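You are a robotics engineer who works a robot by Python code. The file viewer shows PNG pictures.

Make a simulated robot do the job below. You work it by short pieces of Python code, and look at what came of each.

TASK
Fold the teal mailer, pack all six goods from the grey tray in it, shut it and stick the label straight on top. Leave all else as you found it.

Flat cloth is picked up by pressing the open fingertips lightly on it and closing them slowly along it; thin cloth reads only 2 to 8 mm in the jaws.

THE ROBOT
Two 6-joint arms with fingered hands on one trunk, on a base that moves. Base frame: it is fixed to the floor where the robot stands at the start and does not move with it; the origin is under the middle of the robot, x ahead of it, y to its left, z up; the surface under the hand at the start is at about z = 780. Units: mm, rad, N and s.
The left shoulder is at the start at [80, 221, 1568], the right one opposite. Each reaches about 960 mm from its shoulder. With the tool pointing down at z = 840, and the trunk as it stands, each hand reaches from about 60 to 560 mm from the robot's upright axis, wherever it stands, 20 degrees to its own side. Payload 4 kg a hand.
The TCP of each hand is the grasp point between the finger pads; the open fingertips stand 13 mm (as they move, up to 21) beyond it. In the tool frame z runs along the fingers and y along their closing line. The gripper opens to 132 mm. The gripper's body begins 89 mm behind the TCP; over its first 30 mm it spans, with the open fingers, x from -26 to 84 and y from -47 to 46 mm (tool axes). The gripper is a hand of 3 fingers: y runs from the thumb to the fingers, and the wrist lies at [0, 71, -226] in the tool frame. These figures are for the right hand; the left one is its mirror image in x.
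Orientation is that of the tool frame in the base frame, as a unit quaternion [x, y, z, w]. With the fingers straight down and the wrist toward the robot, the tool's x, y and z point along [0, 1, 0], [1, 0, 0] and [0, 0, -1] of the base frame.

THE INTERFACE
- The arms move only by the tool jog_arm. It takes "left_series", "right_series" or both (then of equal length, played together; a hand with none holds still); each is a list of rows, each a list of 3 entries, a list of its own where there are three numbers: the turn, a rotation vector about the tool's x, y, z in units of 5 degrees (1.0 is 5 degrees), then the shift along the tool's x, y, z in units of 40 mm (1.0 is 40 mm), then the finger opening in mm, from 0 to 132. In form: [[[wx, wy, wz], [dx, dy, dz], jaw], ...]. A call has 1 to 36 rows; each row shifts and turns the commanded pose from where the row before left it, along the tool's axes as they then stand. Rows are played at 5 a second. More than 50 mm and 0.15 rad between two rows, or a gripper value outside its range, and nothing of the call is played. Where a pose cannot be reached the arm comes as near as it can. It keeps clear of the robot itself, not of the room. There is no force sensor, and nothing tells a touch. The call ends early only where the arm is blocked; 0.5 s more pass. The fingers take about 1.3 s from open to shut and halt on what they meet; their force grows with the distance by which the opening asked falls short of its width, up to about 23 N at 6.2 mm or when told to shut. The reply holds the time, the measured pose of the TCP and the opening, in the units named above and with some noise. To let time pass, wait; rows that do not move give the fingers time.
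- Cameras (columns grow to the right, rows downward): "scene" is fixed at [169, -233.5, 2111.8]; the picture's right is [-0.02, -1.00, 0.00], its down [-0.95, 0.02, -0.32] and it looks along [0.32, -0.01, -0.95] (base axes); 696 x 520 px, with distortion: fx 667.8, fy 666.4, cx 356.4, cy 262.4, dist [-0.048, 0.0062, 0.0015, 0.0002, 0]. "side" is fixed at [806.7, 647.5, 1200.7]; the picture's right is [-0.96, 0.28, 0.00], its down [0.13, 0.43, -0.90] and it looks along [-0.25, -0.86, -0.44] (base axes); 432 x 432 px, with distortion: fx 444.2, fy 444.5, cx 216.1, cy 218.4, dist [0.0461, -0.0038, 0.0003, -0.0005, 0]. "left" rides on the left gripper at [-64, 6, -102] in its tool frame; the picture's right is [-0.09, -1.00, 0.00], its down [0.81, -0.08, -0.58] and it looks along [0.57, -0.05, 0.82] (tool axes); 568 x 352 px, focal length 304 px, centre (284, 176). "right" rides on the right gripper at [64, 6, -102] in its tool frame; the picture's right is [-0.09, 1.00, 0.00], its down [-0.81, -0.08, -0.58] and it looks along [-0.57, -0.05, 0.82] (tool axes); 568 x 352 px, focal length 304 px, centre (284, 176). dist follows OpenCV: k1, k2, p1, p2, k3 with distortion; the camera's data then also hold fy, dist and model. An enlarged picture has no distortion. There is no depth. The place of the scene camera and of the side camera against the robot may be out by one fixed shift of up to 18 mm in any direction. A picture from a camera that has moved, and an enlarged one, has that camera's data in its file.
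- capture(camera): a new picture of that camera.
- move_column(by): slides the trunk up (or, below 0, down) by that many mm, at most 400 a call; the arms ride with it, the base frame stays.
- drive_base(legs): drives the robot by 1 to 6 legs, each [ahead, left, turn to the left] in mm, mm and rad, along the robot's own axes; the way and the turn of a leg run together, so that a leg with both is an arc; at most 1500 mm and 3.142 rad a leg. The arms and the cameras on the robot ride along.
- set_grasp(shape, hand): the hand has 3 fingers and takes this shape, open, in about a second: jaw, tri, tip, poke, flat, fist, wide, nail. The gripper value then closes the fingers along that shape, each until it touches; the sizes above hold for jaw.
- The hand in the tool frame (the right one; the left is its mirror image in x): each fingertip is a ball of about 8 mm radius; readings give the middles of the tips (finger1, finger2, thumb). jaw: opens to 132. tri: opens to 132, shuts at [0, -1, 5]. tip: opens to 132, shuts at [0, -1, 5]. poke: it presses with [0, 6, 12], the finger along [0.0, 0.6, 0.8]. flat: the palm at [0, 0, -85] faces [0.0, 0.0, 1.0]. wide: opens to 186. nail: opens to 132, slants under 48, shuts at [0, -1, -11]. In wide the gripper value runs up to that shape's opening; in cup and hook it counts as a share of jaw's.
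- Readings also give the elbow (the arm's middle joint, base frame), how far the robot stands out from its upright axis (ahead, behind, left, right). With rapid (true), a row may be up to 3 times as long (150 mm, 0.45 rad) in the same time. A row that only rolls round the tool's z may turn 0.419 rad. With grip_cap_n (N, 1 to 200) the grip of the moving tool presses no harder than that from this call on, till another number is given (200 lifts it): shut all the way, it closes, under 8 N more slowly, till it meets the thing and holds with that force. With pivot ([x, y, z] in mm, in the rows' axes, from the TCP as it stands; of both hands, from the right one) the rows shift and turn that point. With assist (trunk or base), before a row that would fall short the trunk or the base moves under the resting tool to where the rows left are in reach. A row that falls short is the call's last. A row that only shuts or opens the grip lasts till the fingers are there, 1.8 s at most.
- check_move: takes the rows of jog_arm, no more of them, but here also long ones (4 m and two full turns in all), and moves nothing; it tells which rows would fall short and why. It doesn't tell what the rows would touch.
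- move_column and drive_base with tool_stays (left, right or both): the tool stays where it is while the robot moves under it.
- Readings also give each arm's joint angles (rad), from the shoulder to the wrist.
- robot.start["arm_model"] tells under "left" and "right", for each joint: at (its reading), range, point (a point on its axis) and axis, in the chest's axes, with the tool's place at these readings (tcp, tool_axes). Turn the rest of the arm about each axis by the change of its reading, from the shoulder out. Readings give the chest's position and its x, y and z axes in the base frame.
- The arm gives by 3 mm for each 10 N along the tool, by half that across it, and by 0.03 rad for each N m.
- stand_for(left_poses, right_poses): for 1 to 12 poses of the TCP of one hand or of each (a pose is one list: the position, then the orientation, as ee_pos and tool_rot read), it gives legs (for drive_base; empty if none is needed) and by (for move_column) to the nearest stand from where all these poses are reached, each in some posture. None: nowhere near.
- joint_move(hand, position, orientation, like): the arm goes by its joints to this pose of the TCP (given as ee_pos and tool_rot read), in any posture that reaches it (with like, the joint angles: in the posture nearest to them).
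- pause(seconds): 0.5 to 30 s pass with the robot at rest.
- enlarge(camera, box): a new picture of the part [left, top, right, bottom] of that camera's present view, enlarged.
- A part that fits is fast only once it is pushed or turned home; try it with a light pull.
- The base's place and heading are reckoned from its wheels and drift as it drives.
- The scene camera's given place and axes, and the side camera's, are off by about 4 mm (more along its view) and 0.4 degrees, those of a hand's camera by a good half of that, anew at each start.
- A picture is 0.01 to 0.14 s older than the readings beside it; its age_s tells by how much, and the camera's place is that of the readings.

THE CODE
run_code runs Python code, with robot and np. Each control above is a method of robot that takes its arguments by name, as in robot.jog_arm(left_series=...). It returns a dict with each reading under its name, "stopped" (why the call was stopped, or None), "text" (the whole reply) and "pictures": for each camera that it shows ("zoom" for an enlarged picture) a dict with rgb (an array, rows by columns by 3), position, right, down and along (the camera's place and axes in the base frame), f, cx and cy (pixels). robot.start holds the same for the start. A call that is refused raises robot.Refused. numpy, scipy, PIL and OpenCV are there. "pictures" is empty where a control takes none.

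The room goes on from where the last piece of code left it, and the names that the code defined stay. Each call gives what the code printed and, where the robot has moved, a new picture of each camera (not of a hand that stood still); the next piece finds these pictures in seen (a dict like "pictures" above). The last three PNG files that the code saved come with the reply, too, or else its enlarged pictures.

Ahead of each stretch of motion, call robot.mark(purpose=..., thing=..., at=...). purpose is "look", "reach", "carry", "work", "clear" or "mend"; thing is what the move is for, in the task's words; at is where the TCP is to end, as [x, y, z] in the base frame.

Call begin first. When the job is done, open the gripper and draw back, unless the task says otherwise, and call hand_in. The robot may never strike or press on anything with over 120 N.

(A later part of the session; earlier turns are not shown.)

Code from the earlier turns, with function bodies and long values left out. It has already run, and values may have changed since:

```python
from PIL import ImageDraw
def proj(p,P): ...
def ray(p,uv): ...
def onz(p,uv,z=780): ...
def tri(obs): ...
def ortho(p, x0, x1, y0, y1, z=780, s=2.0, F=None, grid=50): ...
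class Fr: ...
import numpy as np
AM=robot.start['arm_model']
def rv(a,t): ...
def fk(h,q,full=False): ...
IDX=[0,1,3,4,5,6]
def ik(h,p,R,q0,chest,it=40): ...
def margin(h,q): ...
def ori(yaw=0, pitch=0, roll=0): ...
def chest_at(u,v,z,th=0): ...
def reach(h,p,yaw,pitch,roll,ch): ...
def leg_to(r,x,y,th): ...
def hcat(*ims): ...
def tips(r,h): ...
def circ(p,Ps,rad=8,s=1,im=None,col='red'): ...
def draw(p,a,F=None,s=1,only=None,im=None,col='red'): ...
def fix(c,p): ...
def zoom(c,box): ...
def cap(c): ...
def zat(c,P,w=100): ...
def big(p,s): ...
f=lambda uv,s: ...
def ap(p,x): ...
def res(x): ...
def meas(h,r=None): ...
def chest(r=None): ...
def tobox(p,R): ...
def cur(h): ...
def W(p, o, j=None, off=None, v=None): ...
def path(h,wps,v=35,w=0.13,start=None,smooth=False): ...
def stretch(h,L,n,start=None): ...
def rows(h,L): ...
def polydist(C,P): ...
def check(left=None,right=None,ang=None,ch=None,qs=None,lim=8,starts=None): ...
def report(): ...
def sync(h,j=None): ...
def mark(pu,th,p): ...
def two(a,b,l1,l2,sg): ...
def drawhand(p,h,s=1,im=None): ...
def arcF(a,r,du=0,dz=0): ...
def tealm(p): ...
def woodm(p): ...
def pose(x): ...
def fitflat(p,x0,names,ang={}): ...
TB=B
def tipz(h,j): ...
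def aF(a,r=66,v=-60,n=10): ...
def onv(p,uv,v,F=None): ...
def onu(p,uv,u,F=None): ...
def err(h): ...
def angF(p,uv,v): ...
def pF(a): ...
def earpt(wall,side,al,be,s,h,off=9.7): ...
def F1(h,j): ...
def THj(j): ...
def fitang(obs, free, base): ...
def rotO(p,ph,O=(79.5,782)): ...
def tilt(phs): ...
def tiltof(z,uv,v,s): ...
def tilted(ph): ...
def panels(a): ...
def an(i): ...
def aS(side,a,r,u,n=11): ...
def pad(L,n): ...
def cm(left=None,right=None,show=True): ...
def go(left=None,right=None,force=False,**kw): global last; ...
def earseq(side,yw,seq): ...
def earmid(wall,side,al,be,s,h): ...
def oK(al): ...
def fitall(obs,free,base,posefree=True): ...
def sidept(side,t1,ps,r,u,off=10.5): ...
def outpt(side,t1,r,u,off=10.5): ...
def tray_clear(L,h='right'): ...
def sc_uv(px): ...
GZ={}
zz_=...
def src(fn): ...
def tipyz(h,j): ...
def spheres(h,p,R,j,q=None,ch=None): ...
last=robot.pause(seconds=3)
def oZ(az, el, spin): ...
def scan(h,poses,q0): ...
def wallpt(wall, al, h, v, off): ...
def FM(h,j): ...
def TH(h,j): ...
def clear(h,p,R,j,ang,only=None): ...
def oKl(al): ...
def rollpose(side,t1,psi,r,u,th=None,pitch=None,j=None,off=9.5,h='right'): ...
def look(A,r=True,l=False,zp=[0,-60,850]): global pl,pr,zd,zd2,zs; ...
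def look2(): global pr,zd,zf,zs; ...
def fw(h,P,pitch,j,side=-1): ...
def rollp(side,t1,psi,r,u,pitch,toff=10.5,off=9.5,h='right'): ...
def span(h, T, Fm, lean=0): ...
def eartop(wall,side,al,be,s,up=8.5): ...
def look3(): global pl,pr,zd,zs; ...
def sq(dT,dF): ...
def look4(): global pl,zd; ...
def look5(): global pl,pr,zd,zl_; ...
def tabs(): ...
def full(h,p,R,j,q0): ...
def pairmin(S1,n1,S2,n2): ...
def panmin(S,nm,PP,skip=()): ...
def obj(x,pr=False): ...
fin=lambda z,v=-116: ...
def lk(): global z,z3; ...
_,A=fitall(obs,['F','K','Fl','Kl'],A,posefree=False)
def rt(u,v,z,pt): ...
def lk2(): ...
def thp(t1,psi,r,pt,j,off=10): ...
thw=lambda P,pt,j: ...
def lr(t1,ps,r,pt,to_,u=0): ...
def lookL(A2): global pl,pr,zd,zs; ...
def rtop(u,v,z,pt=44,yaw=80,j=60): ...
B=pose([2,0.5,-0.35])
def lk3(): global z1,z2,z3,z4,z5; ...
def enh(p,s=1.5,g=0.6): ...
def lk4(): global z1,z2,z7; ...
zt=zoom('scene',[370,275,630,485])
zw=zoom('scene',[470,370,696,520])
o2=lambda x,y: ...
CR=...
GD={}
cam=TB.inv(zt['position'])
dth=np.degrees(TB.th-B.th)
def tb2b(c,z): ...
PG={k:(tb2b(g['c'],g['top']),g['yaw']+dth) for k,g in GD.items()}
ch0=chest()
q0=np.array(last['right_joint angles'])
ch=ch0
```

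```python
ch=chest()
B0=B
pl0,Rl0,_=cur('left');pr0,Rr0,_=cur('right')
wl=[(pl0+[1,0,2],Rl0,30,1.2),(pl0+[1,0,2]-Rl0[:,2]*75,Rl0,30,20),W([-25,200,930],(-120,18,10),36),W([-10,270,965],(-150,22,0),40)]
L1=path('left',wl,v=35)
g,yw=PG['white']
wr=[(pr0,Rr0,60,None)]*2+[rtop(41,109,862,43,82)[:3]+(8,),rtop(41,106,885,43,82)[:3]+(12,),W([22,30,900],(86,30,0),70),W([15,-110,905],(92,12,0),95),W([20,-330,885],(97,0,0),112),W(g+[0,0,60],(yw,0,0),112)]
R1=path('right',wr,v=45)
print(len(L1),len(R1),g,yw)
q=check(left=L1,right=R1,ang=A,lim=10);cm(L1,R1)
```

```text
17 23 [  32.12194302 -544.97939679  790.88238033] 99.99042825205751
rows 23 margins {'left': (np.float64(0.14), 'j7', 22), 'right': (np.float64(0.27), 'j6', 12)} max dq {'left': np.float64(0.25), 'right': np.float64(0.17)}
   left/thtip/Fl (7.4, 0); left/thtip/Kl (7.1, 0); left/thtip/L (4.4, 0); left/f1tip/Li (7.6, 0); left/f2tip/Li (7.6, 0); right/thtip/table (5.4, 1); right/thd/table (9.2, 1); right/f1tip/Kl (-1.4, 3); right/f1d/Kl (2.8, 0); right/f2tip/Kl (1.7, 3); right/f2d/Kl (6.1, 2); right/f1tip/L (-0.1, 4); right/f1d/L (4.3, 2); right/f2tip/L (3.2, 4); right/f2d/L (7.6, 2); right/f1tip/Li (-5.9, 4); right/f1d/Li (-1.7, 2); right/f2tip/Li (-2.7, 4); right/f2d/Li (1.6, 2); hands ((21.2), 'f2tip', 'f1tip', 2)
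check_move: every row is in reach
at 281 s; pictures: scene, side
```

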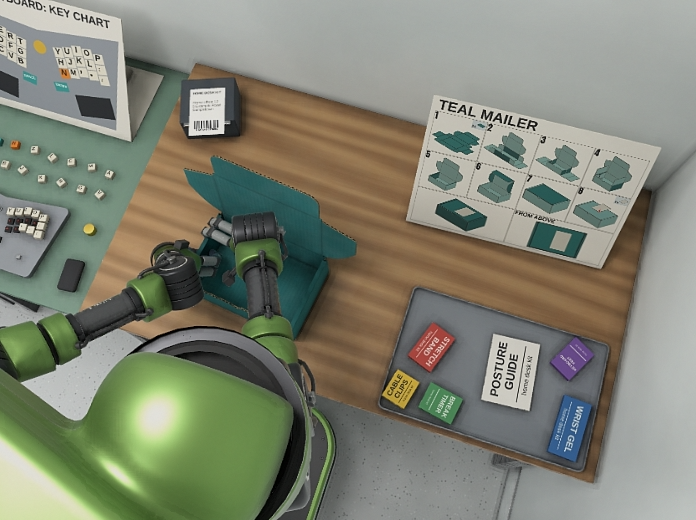

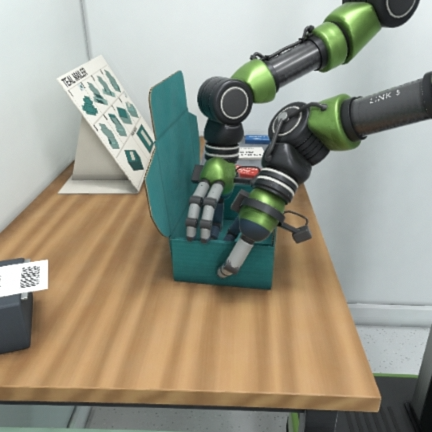

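```python
def lidfr(K,lid):
    # origin of lid hinge, d along lid, n inner normal
    a=np.radians(K);o=np.array([79.5+78*np.cos(a),0,781.2+78*np.sin(a)]);t=np.radians(K+lid)
    return o,np.array([np.cos(t),0,np.sin(t)]),np.array([-np.sin(t),0,np.cos(t)])
def flapfr(side,K,lid,de,hw=110):
    o,d,n=lidfr(K,lid);y=np.array([0,side,0.]);a=np.radians(de)
    return o+hw*y,np.cos(a)*y+np.sin(a)*n,d,np.cos(a)*n-np.sin(a)*y   # origin, radial, along lid, inner normal
def flappose(side,K,lid,de,a,b,pt,sp,dy=0,j=0):
    o,e,d,m=flapfr(side,K,lid,de);P=o+a*e+b*d
    y=rv(d,np.radians(dy*side))@m;z=-d
    z=rv(y,np.radians(sp*side))@z      # lean toward the free edge
    x=np.cross(y,z);R=np.array([x,y,z]).T@rv([1,0,0],-np.radians(pt))
    return W(P,R,j,[0,0,4.5])
for h,sd in(('left',1),('right',-1)):
  for pt,sp in((0,0),(15,0),(30,0),(15,25),(15,-25)):
    q=np.array(last[h+'_joint angles']);o=[]
    for lid,de in((0,90),(0,60),(0,30),(0,0),(0,45),(0,95),(20,97),(40,97)):
        p,R,j,_=flappose(sd,85.5,lid,de,48,108,pt,sp);q,e=ik(h,B(p),B.R@R,q,ch,it=100);m=margin(h,q);o.append('%d/%d e%.0f m%.2f j%d'%(lid,de,e*300,m.min(),IDX[m.argmin()]+1))
        if (lid,de)==(0,0): qq=q.round(2);zz_=R[:,2].round(2)
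    print(h,pt,sp,' | '.join(o),qq,zz_)
```

```text
left 0 0 0/90 e0 m0.07 j6 | 0/60 e0 m0.42 j6 | 0/30 e0 m0.61 j7 | 0/0 e13 m0.00 j7 | 0/45 e0 m0.59 j6 | 0/95 e0 m0.02 j6 | 20/97 e0 m0.21 j6 | 40/97 e0 m0.44 j6 [-0.19  0.01  0.    1.69 -0.06 -1.09 -3.  ] [-0.08  0.   -1.  ]
left 15 0 0/90 e0 m0.15 j6 | 0/60 e0 m0.38 j6 | 0/30 e0 m0.48 j7 | 0/0 e19 m0.00 j7 | 0/45 e0 m0.49 j6 | 0/95 e0 m0.11 j6 | 20/97 e0 m0.42 j6 | 40/97 e0 m0.73 j2 [-0.18  0.18  0.    1.5  -0.03 -1.33 -3.  ] [-0.33  0.   -0.94]
left 30 0 0/90 e0 m0.22 j6 | 0/60 e0 m0.34 j6 | 0/30 e0 m0.41 j7 | 0/0 e23 m0.00 j7 | 0/45 e0 m0.40 j6 | 0/95 e0 m0.20 j6 | 20/97 e0 m0.61 j6 | 40/97 e0 m0.68 j2 [-0.17  0.36  0.    1.21 -0.01 -1.48 -3.  ] [-0.57  0.   -0.82]
left 15 25 0/90 e0 m0.52 j6 | 0/60 e0 m0.72 j4 | 0/30 e0 m0.34 j7 | 0/0 e72 m0.00 j7 | 0/45 e0 m0.69 j7 | 0/95 e0 m0.45 j6 | 20/97 e0 m0.71 j4 | 40/97 e0 m0.69 j2 [ 0.05  0.19  0.    1.42  0.46 -1.31 -3.  ] [-0.33 -0.41 -0.85]
left 15 -25 0/90 e20 m0.00 j6 | 0/60 e0 m0.16 j6 | 0/30 e0 m0.40 j6 | 0/0 e0 m0.09 j7 | 0/45 e0 m0.28 j6 | 0/95 e31 m0.00 j6 | 20/97 e0 m0.08 j6 | 40/97 e0 m0.45 j6 [-0.4   0.23  0.    1.37 -0.5  -1.36 -2.91] [-0.33  0.41 -0.85]
right 0 0 0/90 e14 m0.00 j6 | 0/60 e0 m0.30 j6 | 0/30 e0 m0.66 j6 | 0/0 e0 m0.15 j7 | 0/45 e0 m0.48 j6 | 0/95 e33 m0.00 j6 | 20/97 e0 m0.07 j6 | 40/97 e0 m0.24 j6 [-0.15 -0.09  0.    1.79 -0.17 -1.11 -2.85] [-0.08  0.   -1.  ]
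right 15 0 0/90 e0 m0.07 j6 | 0/60 e0 m0.31 j6 | 0/30 e0 m0.52 j6 | 0/0 e0 m0.08 j7 | 0/45 e0 m0.42 j6 | 0/95 e0 m0.03 j6 | 20/97 e0 m0.31 j6 | 40/97 e0 m0.59 j6 [-0.12  0.08  0.    1.63 -0.08 -1.36 -2.92] [-0.33  0.   -0.94]
right 30 0 0/90 e0 m0.18 j6 | 0/60 e0 m0.30 j6 | 0/30 e0 m0.40 j6 | 0/0 e0 m0.05 j7 | 0/45 e0 m0.35 j6 | 0/95 e0 m0.16 j6 | 20/97 e0 m0.57 j6 | 40/97 e0 m0.62 j2 [-0.09  0.24  0.    1.38 -0.02 -1.53 -2.95] [-0.57  0.   -0.82]
right 15 25 0/90 e0 m0.41 j6 | 0/60 e0 m0.63 j4 | 0/30 e0 m0.51 j7 | 0/0 e31 m0.00 j7 | 0/45 e0 m0.67 j4 | 0/95 e0 m0.34 j6 | 20/97 e0 m0.54 j6 | 40/97 e0 m0.51 j6 [ 0.14  0.05  0.    1.6   0.42 -1.29 -3.  ] [-0.33  0.41 -0.85]
right 15 -25 0/90 e55 m0.00 j6 | 0/60 e0 m0.06 j6 | 0/30 e0 m0.30 j6 | 0/0 e0 m0.21 j7 | 0/45 e0 m0.18 j6 | 0/95 e65 m0.00 j6 | 20/97 e0 m0.02 j6 | 40/97 e0 m0.37 j6 [-0.34  0.16  0.    1.45 -0.53 -1.46 -2.79] [-0.33 -0.41 -0.85]
at 281 s; pictures: none, as the robot has not moved
```

```python
wl=[(pl0+[1,0,2],Rl0,30,1.2),(pl0+[1,0,2]-Rl0[:,2]*75,Rl0,30,20),W([-25,200,930],(-110,16,10),36),W([-10,270,965],(-128,20,0),40)]
L1=path('left',wl,v=35)
n=8
mark('clear','left side wall of the mailer',R1[n-1][0])
mark('reach','posture guide',R1[-1][0])
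go(left=L1,right=R1)
pl=cap('left');pr=cap('right');zs=zat('scene',[0,0,820],190);zd=zat('side',[0,0,840],170)
hcat(draw(zs,A,s=1.3),draw(zd,A,s=1.6)).save('a.png')
def gpoly(k,z=None):
    g=GD[k];a=np.radians(g['yaw']);e=np.array([np.cos(a),np.sin(a)]);l=np.array([e[1],-e[0]])
    return np.array([TB([*(g['c']+s*e*g['w']/2+t*l*g['l']/2),z or g['top']]) for s,t in((1,1),(-1,1),(-1,-1),(1,-1))])
def dpoly(p,Ps,s=1,im=None,col='red'):
    im=im or big(p,s);d=ImageDraw.Draw(im)
    for P in Ps:
        if (((P-p['position'])@p['along'])>10).all():
            q=(proj(p,P)+.5)*s;d.line([tuple(x) for x in list(q)+[q[0]]],fill=col)
    return im
hcat(draw(pl,A,s=1.4),dpoly(pr,[gpoly(k) for k in GD],1.8)).save('b.png')
```

```text
left p [ -9.1 266.8 968.5] err [ 0.9 -3.2  3.5] rot err [ 0.3 -1.2  0.2] w 39.5 tips [[-35.5, 251.8, 973.6], [-17.2, 237.4, 972.4], [7.1, 287.0, 955.8]]
right p [  33.1 -544.1  846.2] err [ 1.   0.9 -4.7] rot err [0.3 0.2 0.3] w 111.4 tips [[10.7, -482.8, 841.6], [33.4, -479.1, 841.1], [44.1, -607.8, 842.5]]
t 287.4 stopped None chest z 1568.4
at 287 s; pictures: scene, right, left, side, a.png, b.png
```

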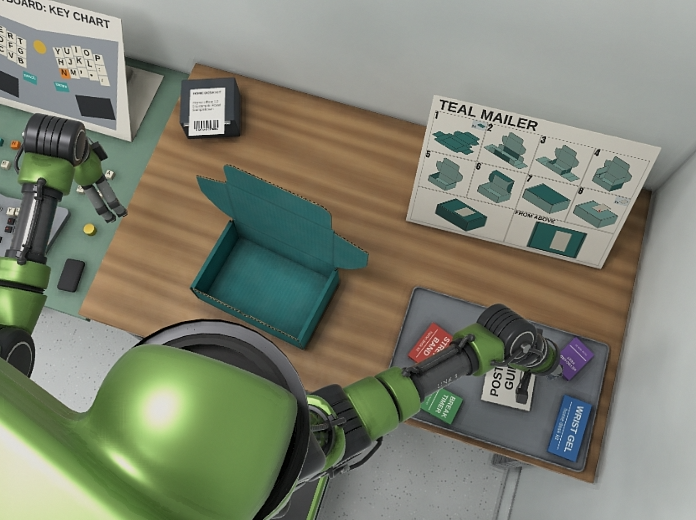

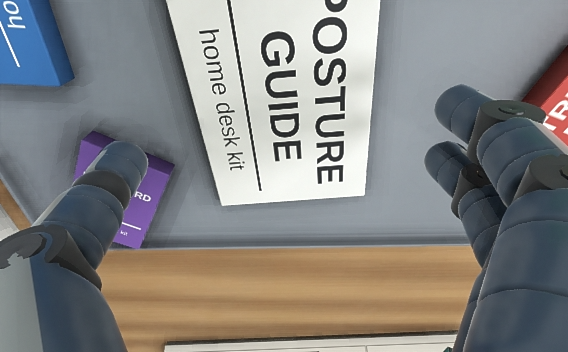

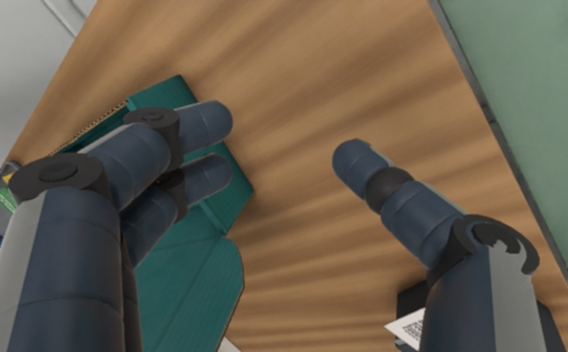

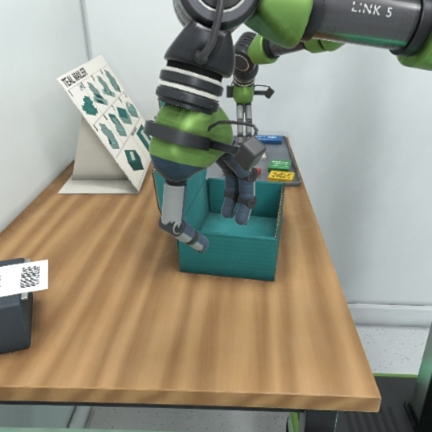

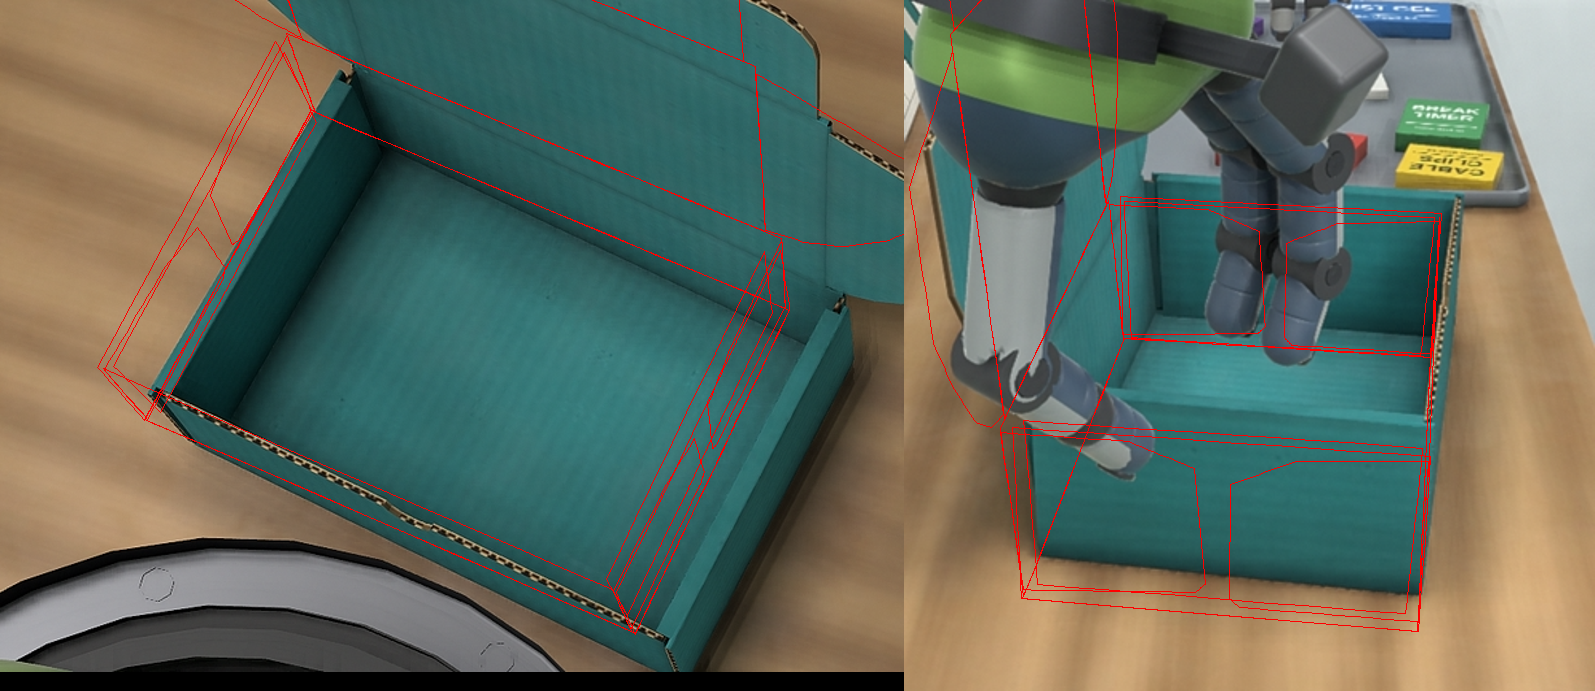

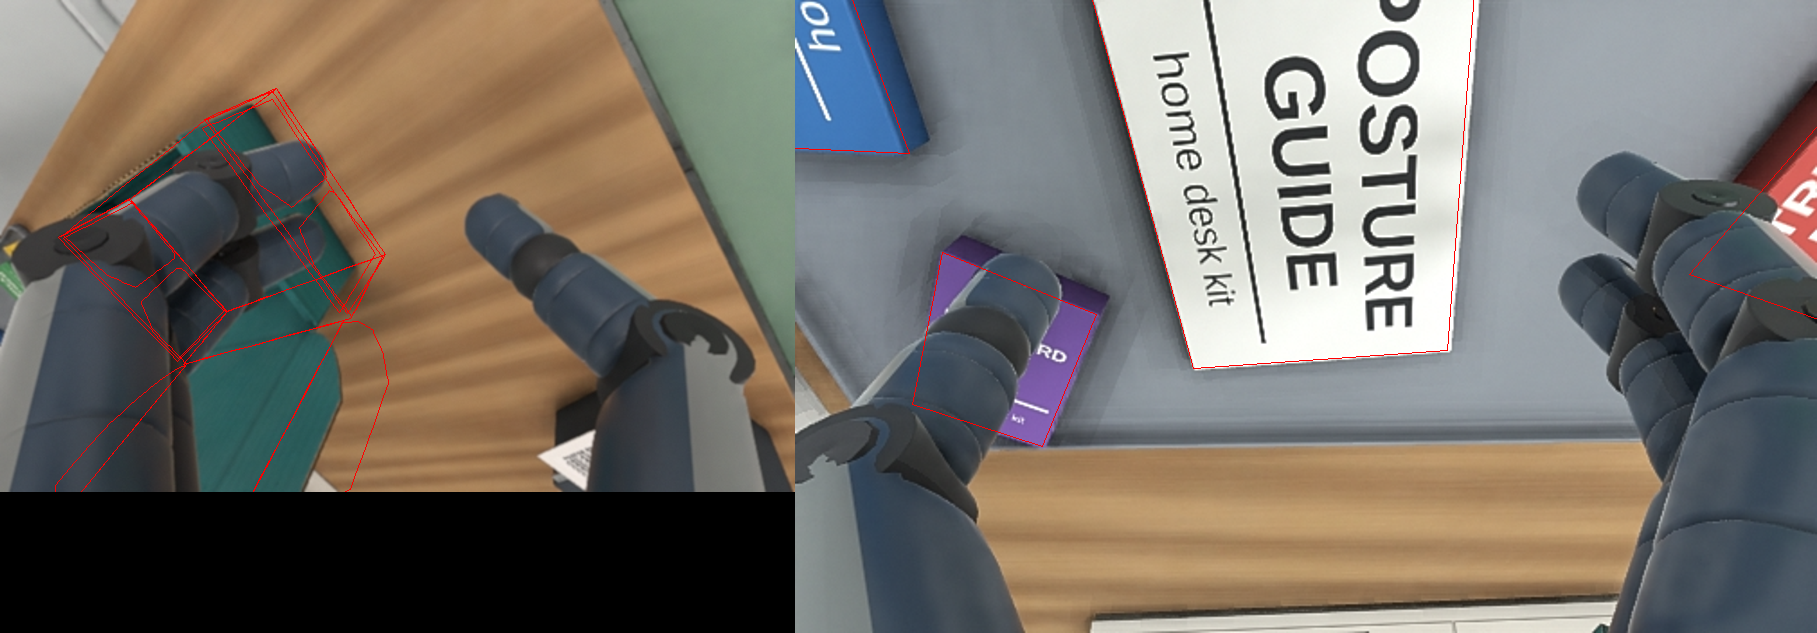

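```python
x,a_=fitall([(zd,f((1420-904,596),1.6),'base',1),(zd,f((1035-904,555),1.6),'base',2),(zd,f((1430-904,427),1.6),'L',1),(zd,f((1461-904,200),1.6),'R',1),(zs,f((152,394),1.3),'L',1),(zs,f((343,71),1.3),'L',2),(zs,f((849,309),1.3),'R',2)],[],A)
B=pose(x)
zs=zat('scene',[10,0,860],230);zd=zat('side',[0,0,840],170)
hcat(draw(zs,A,s=1.5),draw(zd,A,s=1.6)).save('a.png')
z1=zat('scene',[0,110,790],100);z6=zat('side',[0,-110,790],110)
hcat(enh(z1,1.3),enh(z6,1.5)).save('b.png')
print(TB.inv(B([0,0,780])),np.degrees(B.th-TB.th))
```

```text
[ -5.61 -29.45  -2.83] {} res [-0.6 -1.4  2.1 -1.3  0.5 -2.1  2.  -3.  -0.  -2.   0.8 -0.9 -3.3 -2.1]
[ -0.96442037 -32.69817636 780.        ] -8.513268287222632
at 287 s; pictures: a.png, b.png
```

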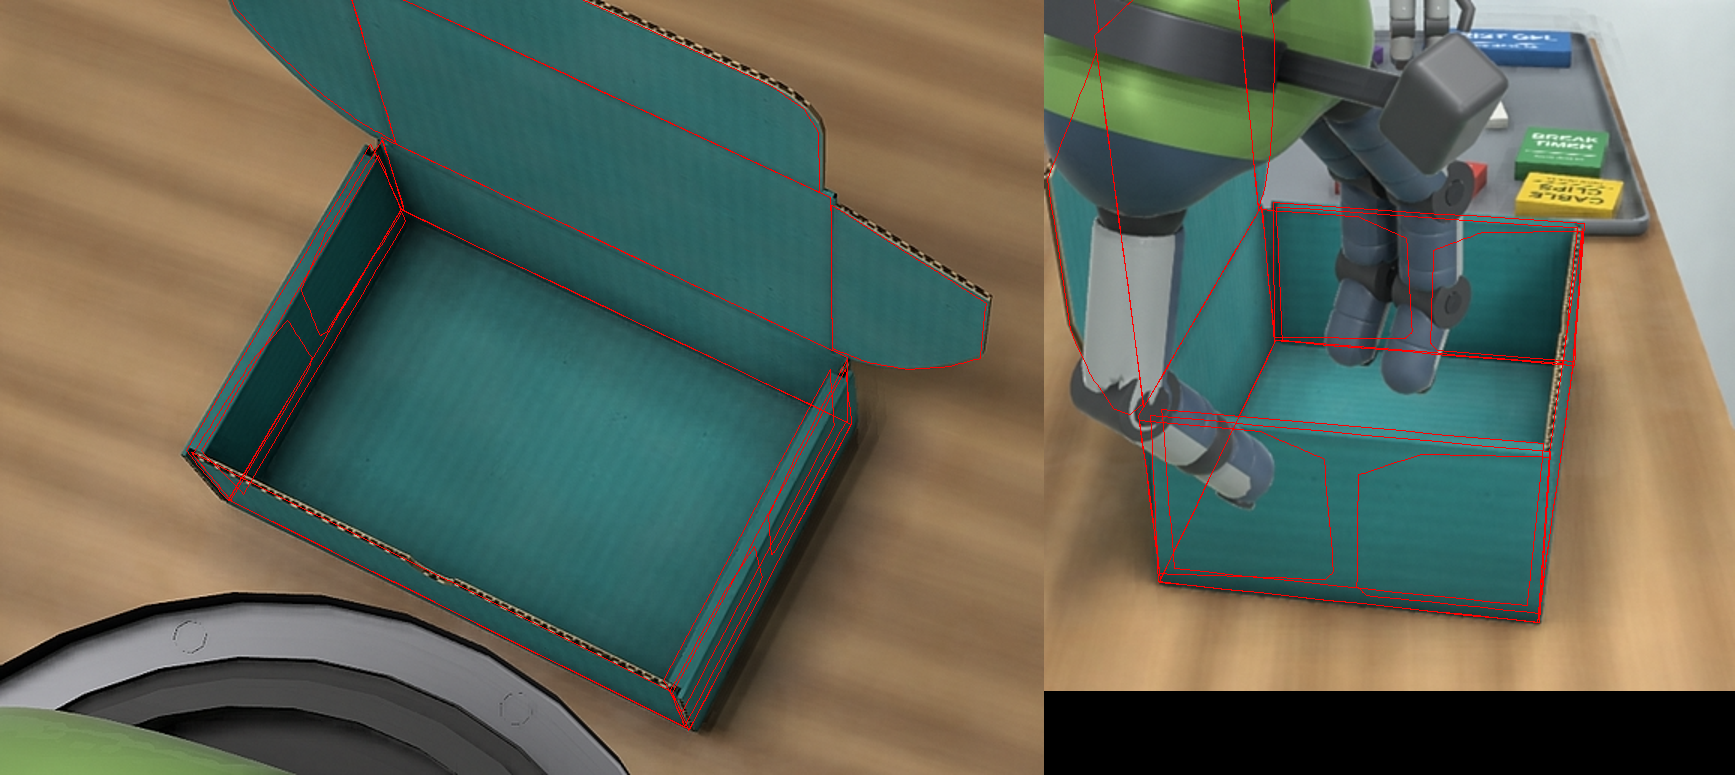

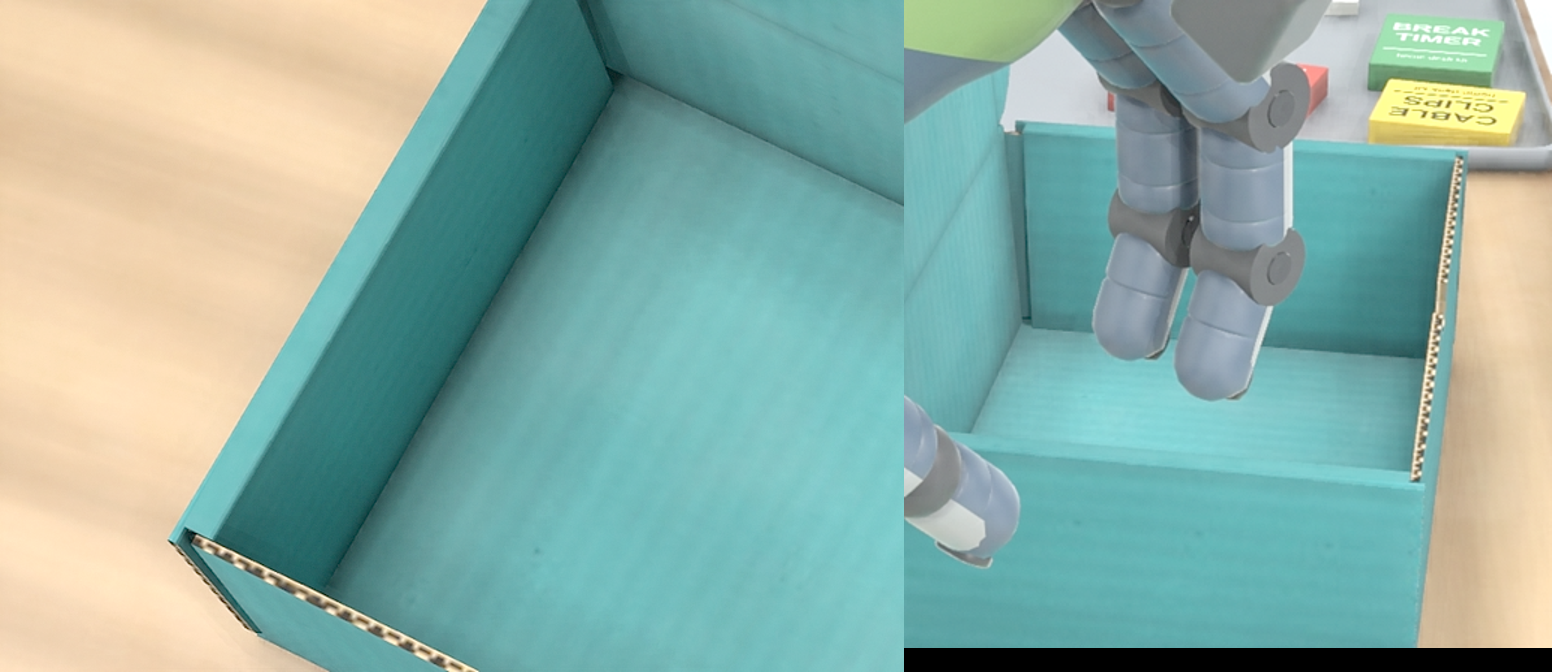

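```python
zb_=zoom('right',[0,0,200,124]);zp_=zoom('right',[50,110,250,234])
hcat(dpoly(zb_,[gpoly('blue'),gpoly('blue',785.5)],1.5),dpoly(zp_,[gpoly('purple'),gpoly('purple',785.5),gpoly('white'),gpoly('white',785.5)],1.5)).save('a.png')
def vz(p,top,bot,z):
    T=onz(p,top,z);d=ray(p,bot);t=((T-p['position'])[:2]@d[:2])/(d[:2]@d[:2]);return (p['position']+t*d)[2]
F8=lambda x,y:f((x-795,y),1.8)
print(vz(pr,F8(908,153),F8(929,140),795.9),vz(pr,F8(1097,316),F8(1109,297),796.6),vz(pr,F8(941,254),F8(963,237),796.6))
zs_=zat('side',B.inv(TB([-60,-450,790])),72);big(zs_,2).save('b.png')
```

```text
784.9934312687628 784.3566515878362 784.0432189523038
at 287 s; pictures: a.png, b.png
```

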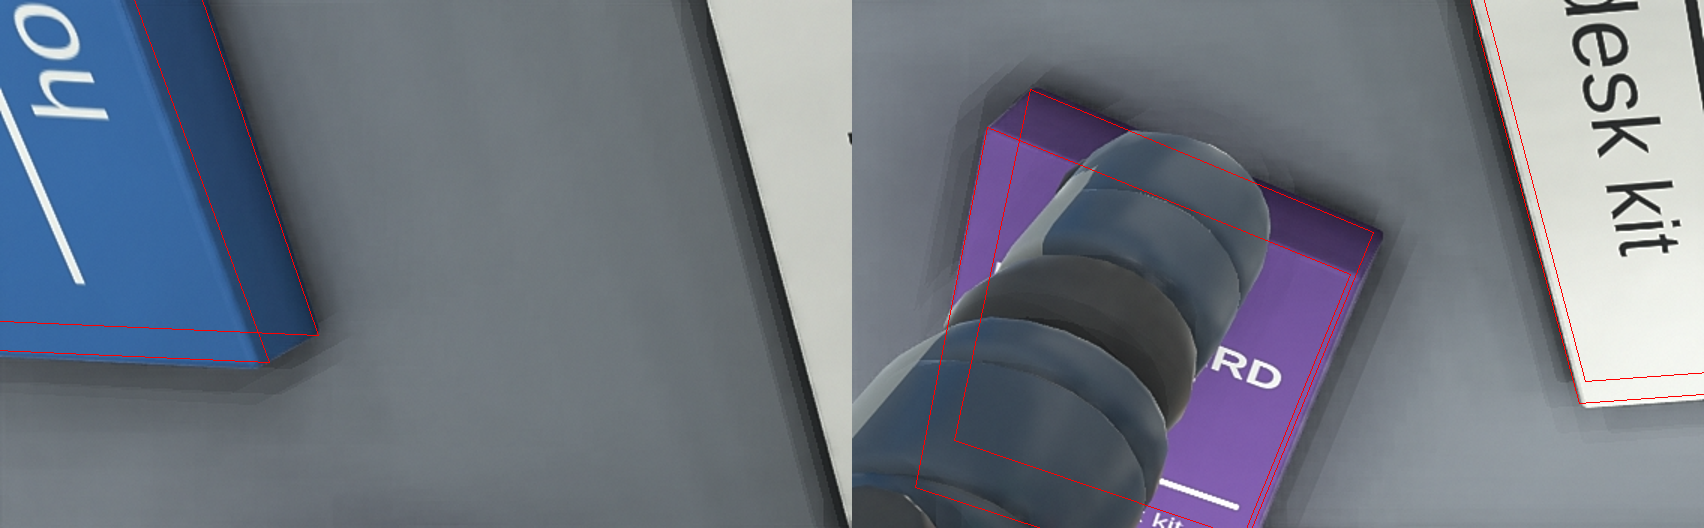

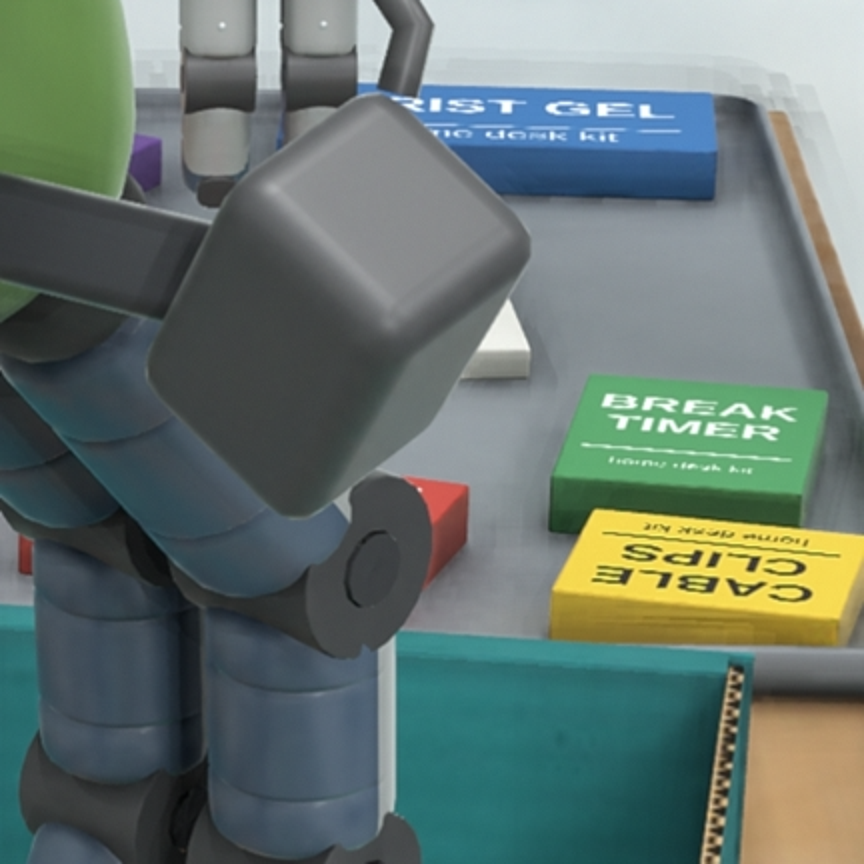

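```python
def gB(k,z): return tb2b(GD[k]['c'],z),GD[k]['yaw']+np.degrees(TB.th-B.th)
def shift(wps,e): return [(w[0]-e,)+tuple(w[1:]) for w in wps]
e=err('right');print(e)
g,yw=gB('white',797.2)
R1=path('right',shift([W(g+[0,0,14],(yw,0,0),110,v=20),W(g,(yw,0,0),110,v=7)],e))
mark('reach','posture guide',g)
R1=R1+[R1[-1][:2]+(84,)]
go(right=R1,grip_cap_n=14)
pr=cap('right');dpoly(pr,[gpoly(k) for k in GD],1.8).save('b.png')
```

```text
[ 0.92183097  0.93706238 -4.68238033]
left p [-18.2 295.8 968.1] err [ 0.9 -3.1  3.1] rot err [ 0.4 -1.2  0.2] w 39.5 tips [[-43.9, 279.5, 973.2], [-24.9, 266.0, 972.0], [-3.1, 316.8, 955.4]]
right p [  64.5 -514.   797.8] err [ 2.3 -0.  -4.1] rot err [0.3 0.2 0.3] w 88.5 tips [[41.1, -465.0, 793.9], [64.1, -459.4, 792.7], [76.1, -565.1, 793.1]]
t 289.9 stopped None chest z 1568.4
at 290 s; pictures: scene, right, side, b.png
```

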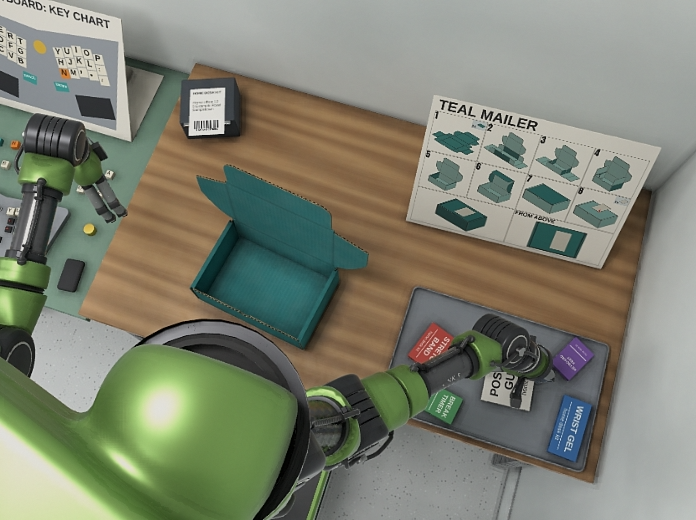

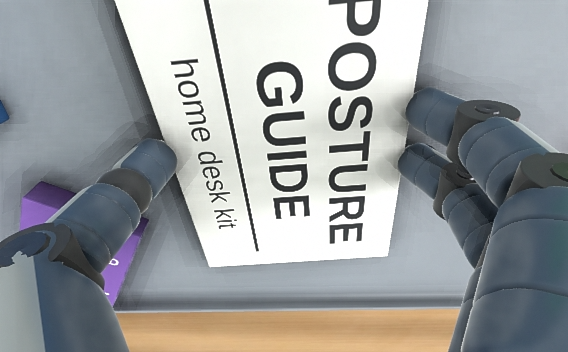

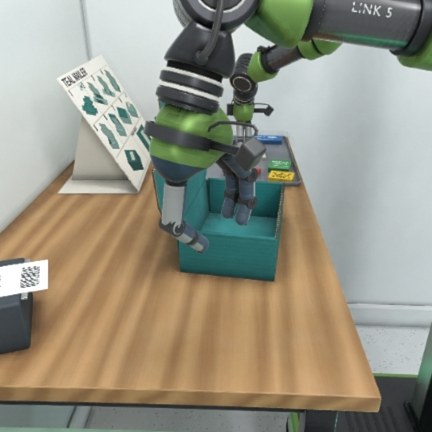

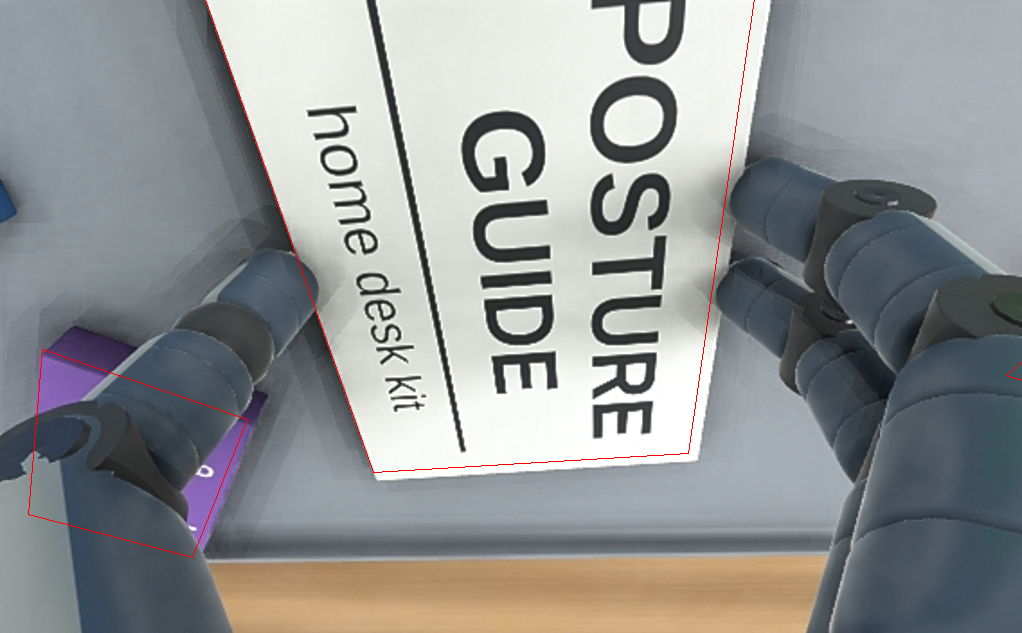

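```python
def inhand(p,c1,c2,w,l,s=1.8):
    # two far top corners -> top z, centre in the tool frame, yaw offset
    from scipy.optimize import brentq
    z=brentq(lambda z:np.linalg.norm(onz(p,f(c1,s),z)-onz(p,f(c2,s),z))-w,760,p['position'][2]-20)
    P,R=meas('right');a=R.T@(onz(p,f(c1,s),z)-P);b=R.T@(onz(p,f(c2,s),z)-P);e=(b-a)/np.linalg.norm(b-a);n=np.array([e[1],-e[0],0])
    c=(a+b)/2+n*l/2;print('top z %.1f'%z,'centre(tool)',c.round(1),'turn %.1f'%np.degrees(np.arctan2(-e[0],e[1])));return c
c=inhand(pr,(377,480),(697,461),94.7,135)
def carry(zc,uv=(1,0),j=None,yaw=90,lift=12):
    p0,R0,j0=cur('right')
    return path('right',[(p0+[0,0,lift],R0,j0,6),(p0+[-4,12,52],R0,j0,25),W([-6,min(-215,max(p0[1]+70,-260)),zc],(yaw+2,0,0)),W([-6,-90,zc+3],(yaw,0,0)),W([uv[0],uv[1],zc-8],(yaw,0,0),v=30)],v=45)
R1=carry(888)
q=check(right=R1,ang=A,lim=12);cm(right=R1)
```

```text
top z 793.9 centre(tool) [1.2 3.1 3.8] turn 0.4
rows 18 margins {'left': (np.float64(0.51), 'j7', 0), 'right': (np.float64(0.09), 'j6', 17)} max dq {'left': np.float64(0.04), 'right': np.float64(0.15)}
   hands ((143.5), 'wrist', 'wrist', 17)
check_move: every row is in reach
at 290 s; pictures: scene, side
```

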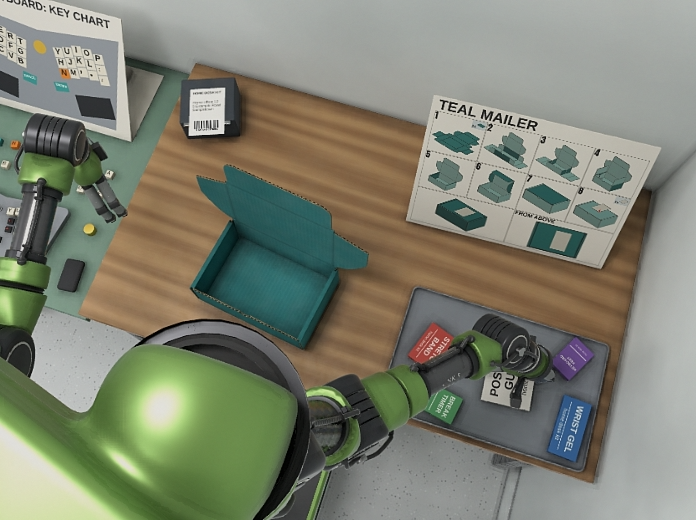

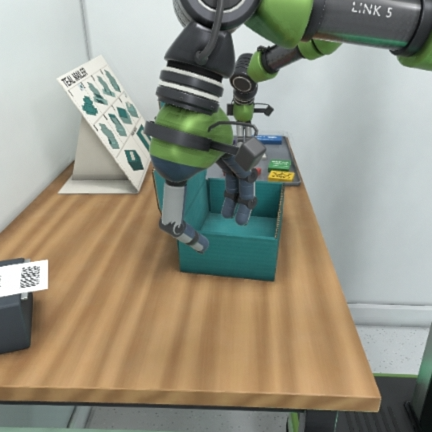

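```python
mark('carry','posture guide',[1,0,797])
go(right=R1[:4])
pr=cap('right');big(pr,1.8).save('b.png')
```

```text
left p [-18.5 296.1 968.1] err [ 0.7 -2.8  3.1] rot err [ 0.4 -1.2  0.2] w 39.5 tips [[-44.2, 279.8, 973.2], [-25.1, 266.3, 972.0], [-3.3, 317.1, 955.4]]
right p [  58.8 -501.3  852.4] err [ 0.6  0.7 -1.5] rot err [0.2 0.2 0.3] w 88.5 tips [[35.4, -452.3, 848.4], [58.4, -446.7, 847.2], [70.4, -552.4, 847.8]]
t 291.2 stopped None chest z 1568.4
at 291 s; pictures: scene, right, side, b.png
```

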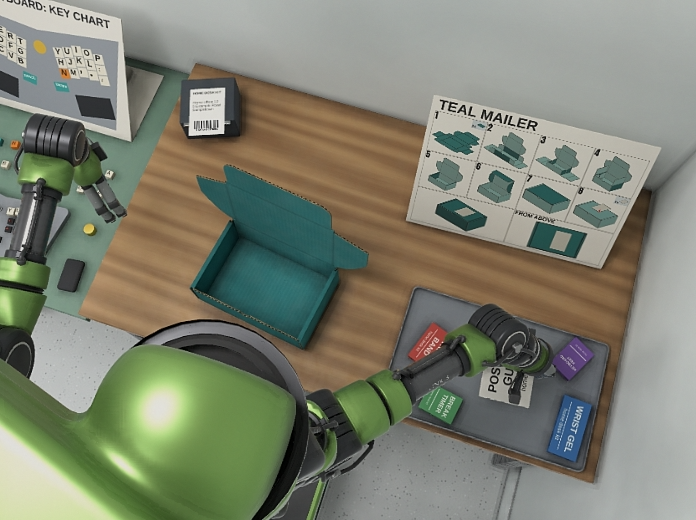

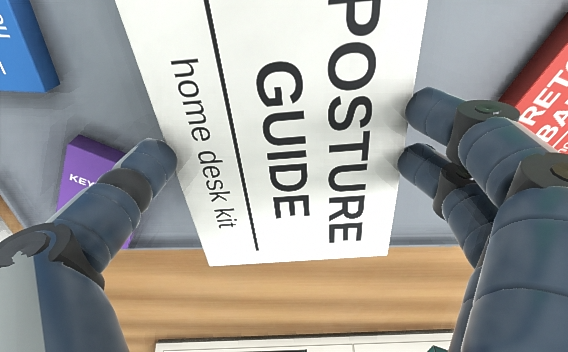

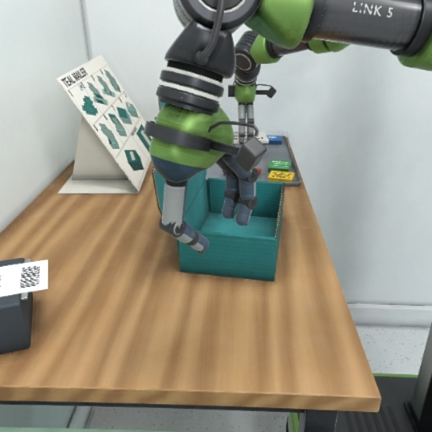

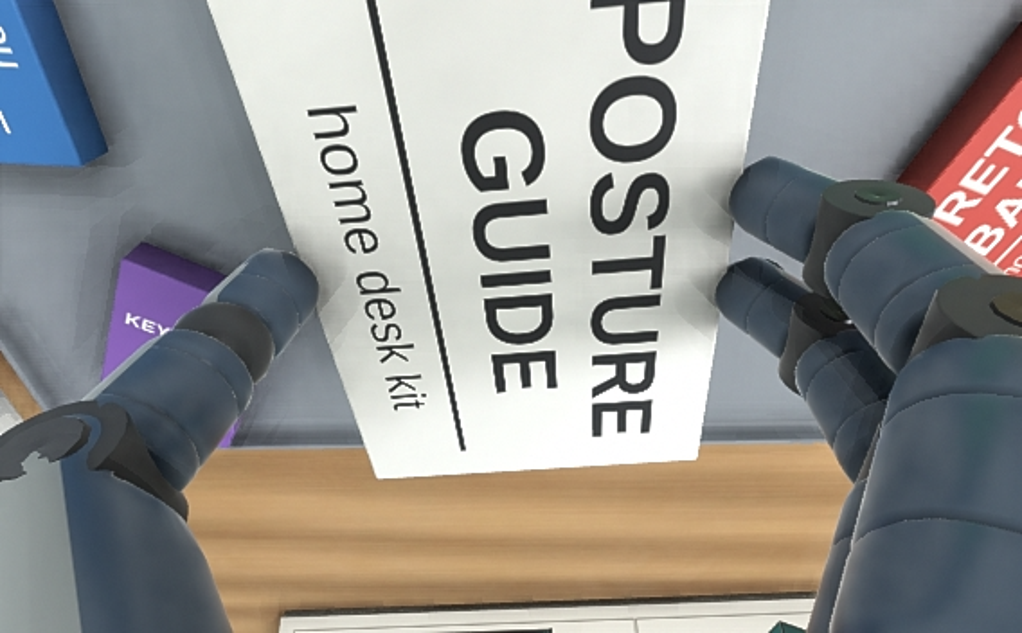

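```python
go(right=R1[4:])
pr=cap('right');zs=zat('scene',[0,0,850],200);zd=zat('side',[0,0,860],170)
def held(w,l,zt=4.5,c=(0,0)):
    P,R=meas('right');return np.array([P+R@[c[0]+s*l/2,c[1]+t*w/2,zt] for s,t in((1,1),(-1,1),(-1,-1),(1,-1))])
hcat(dpoly(zs,[held(94.7,135,4,(1,1.5))],1.3,draw(zs,A,s=1.3),'yellow'),dpoly(zd,[held(94.7,135,4,(1,1.5))],1.6,draw(zd,A,s=1.6),'yellow')).save('a.png');draw(pr,A,s=1.8).save('b.png')
```

```text
left p [-19.8 296.3 968.1] err [-0.7 -2.5  3.1] rot err [ 0.2 -1.2  0.1] w 39.5 tips [[-45.6, 280.0, 973.2], [-26.5, 266.6, 972.1], [-4.7, 317.2, 955.4]]
right p [-1.200e+00  8.000e-01  8.785e+02] err [-2.2  0.8 -1.5] rot err [-0.2  0.1  0.4] w 84.5 tips [[-13.6, 49.8, 872.4], [10.6, 51.5, 871.7], [-1.1, -50.0, 874.3]]
t 295.1 stopped None chest z 1567.7
at 295 s; pictures: scene, right, side, a.png, b.png
```

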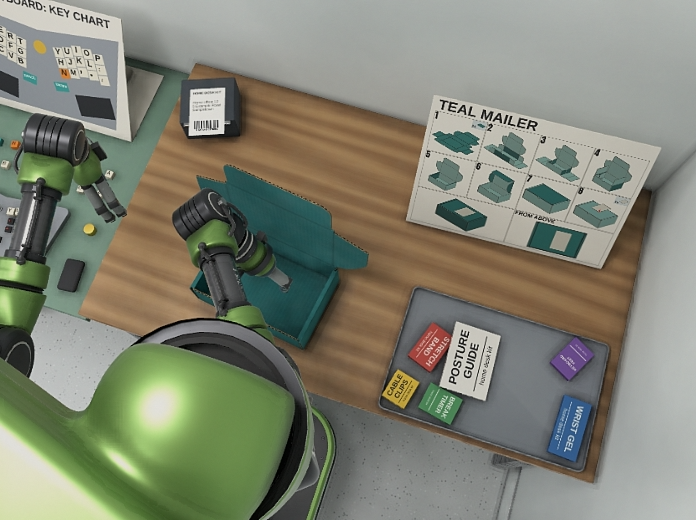

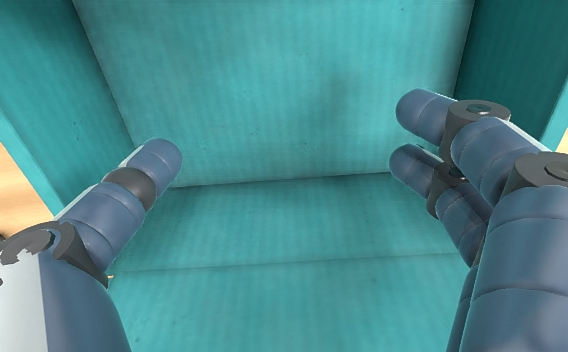

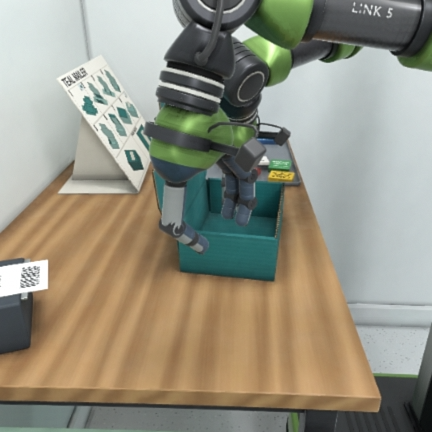

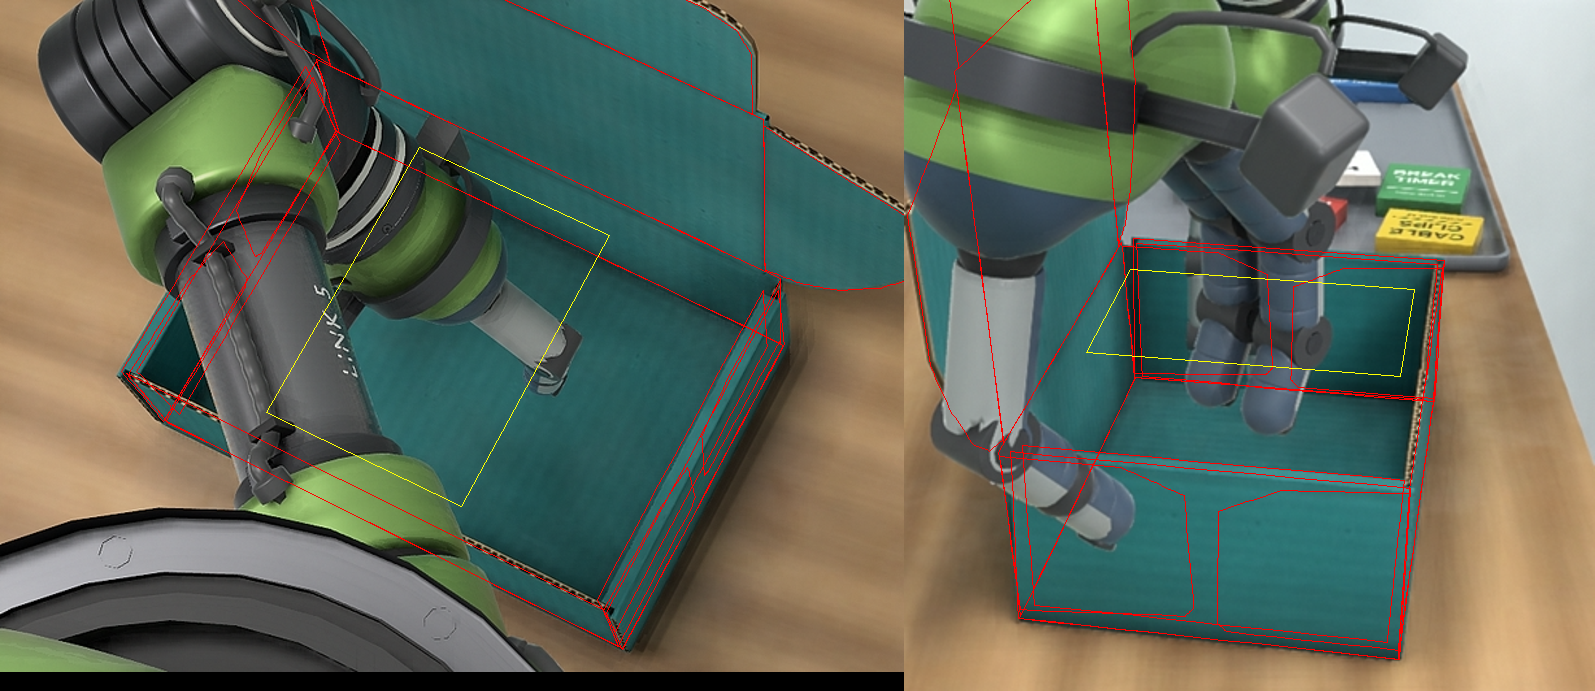

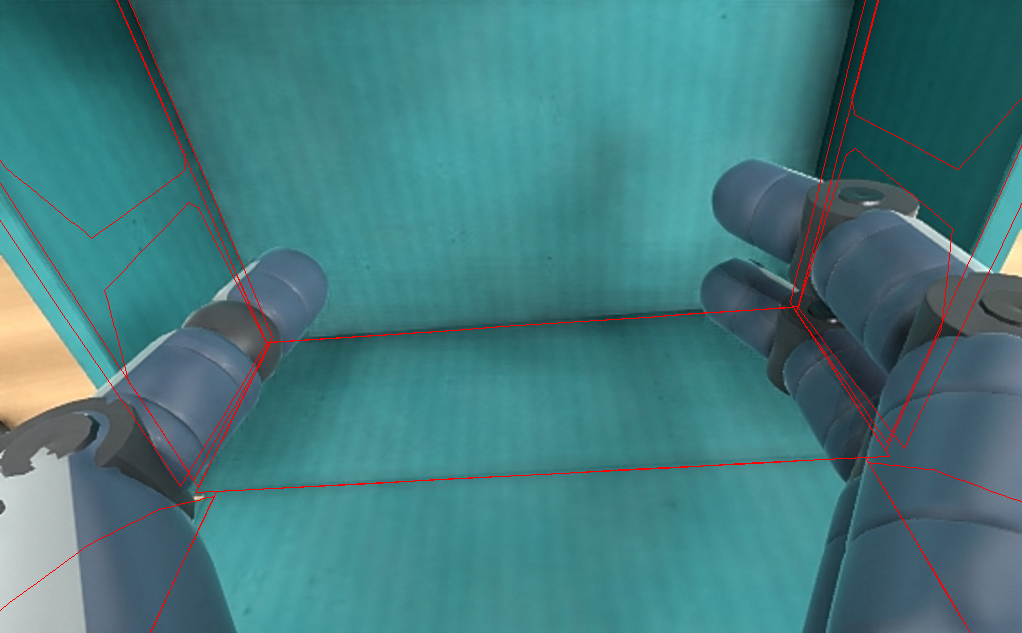

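```python
zt=zoom('scene',[370,275,630,485])
ortho(zt,-190,125,-745,-290,z=796,s=3.2,F=TB).save('a.png')
zs_=zat('side',B.inv(TB([-50,-450,790])),72);big(zs_,2).save('b.png')
```

```text
at 295 s; pictures: a.png, b.png
```

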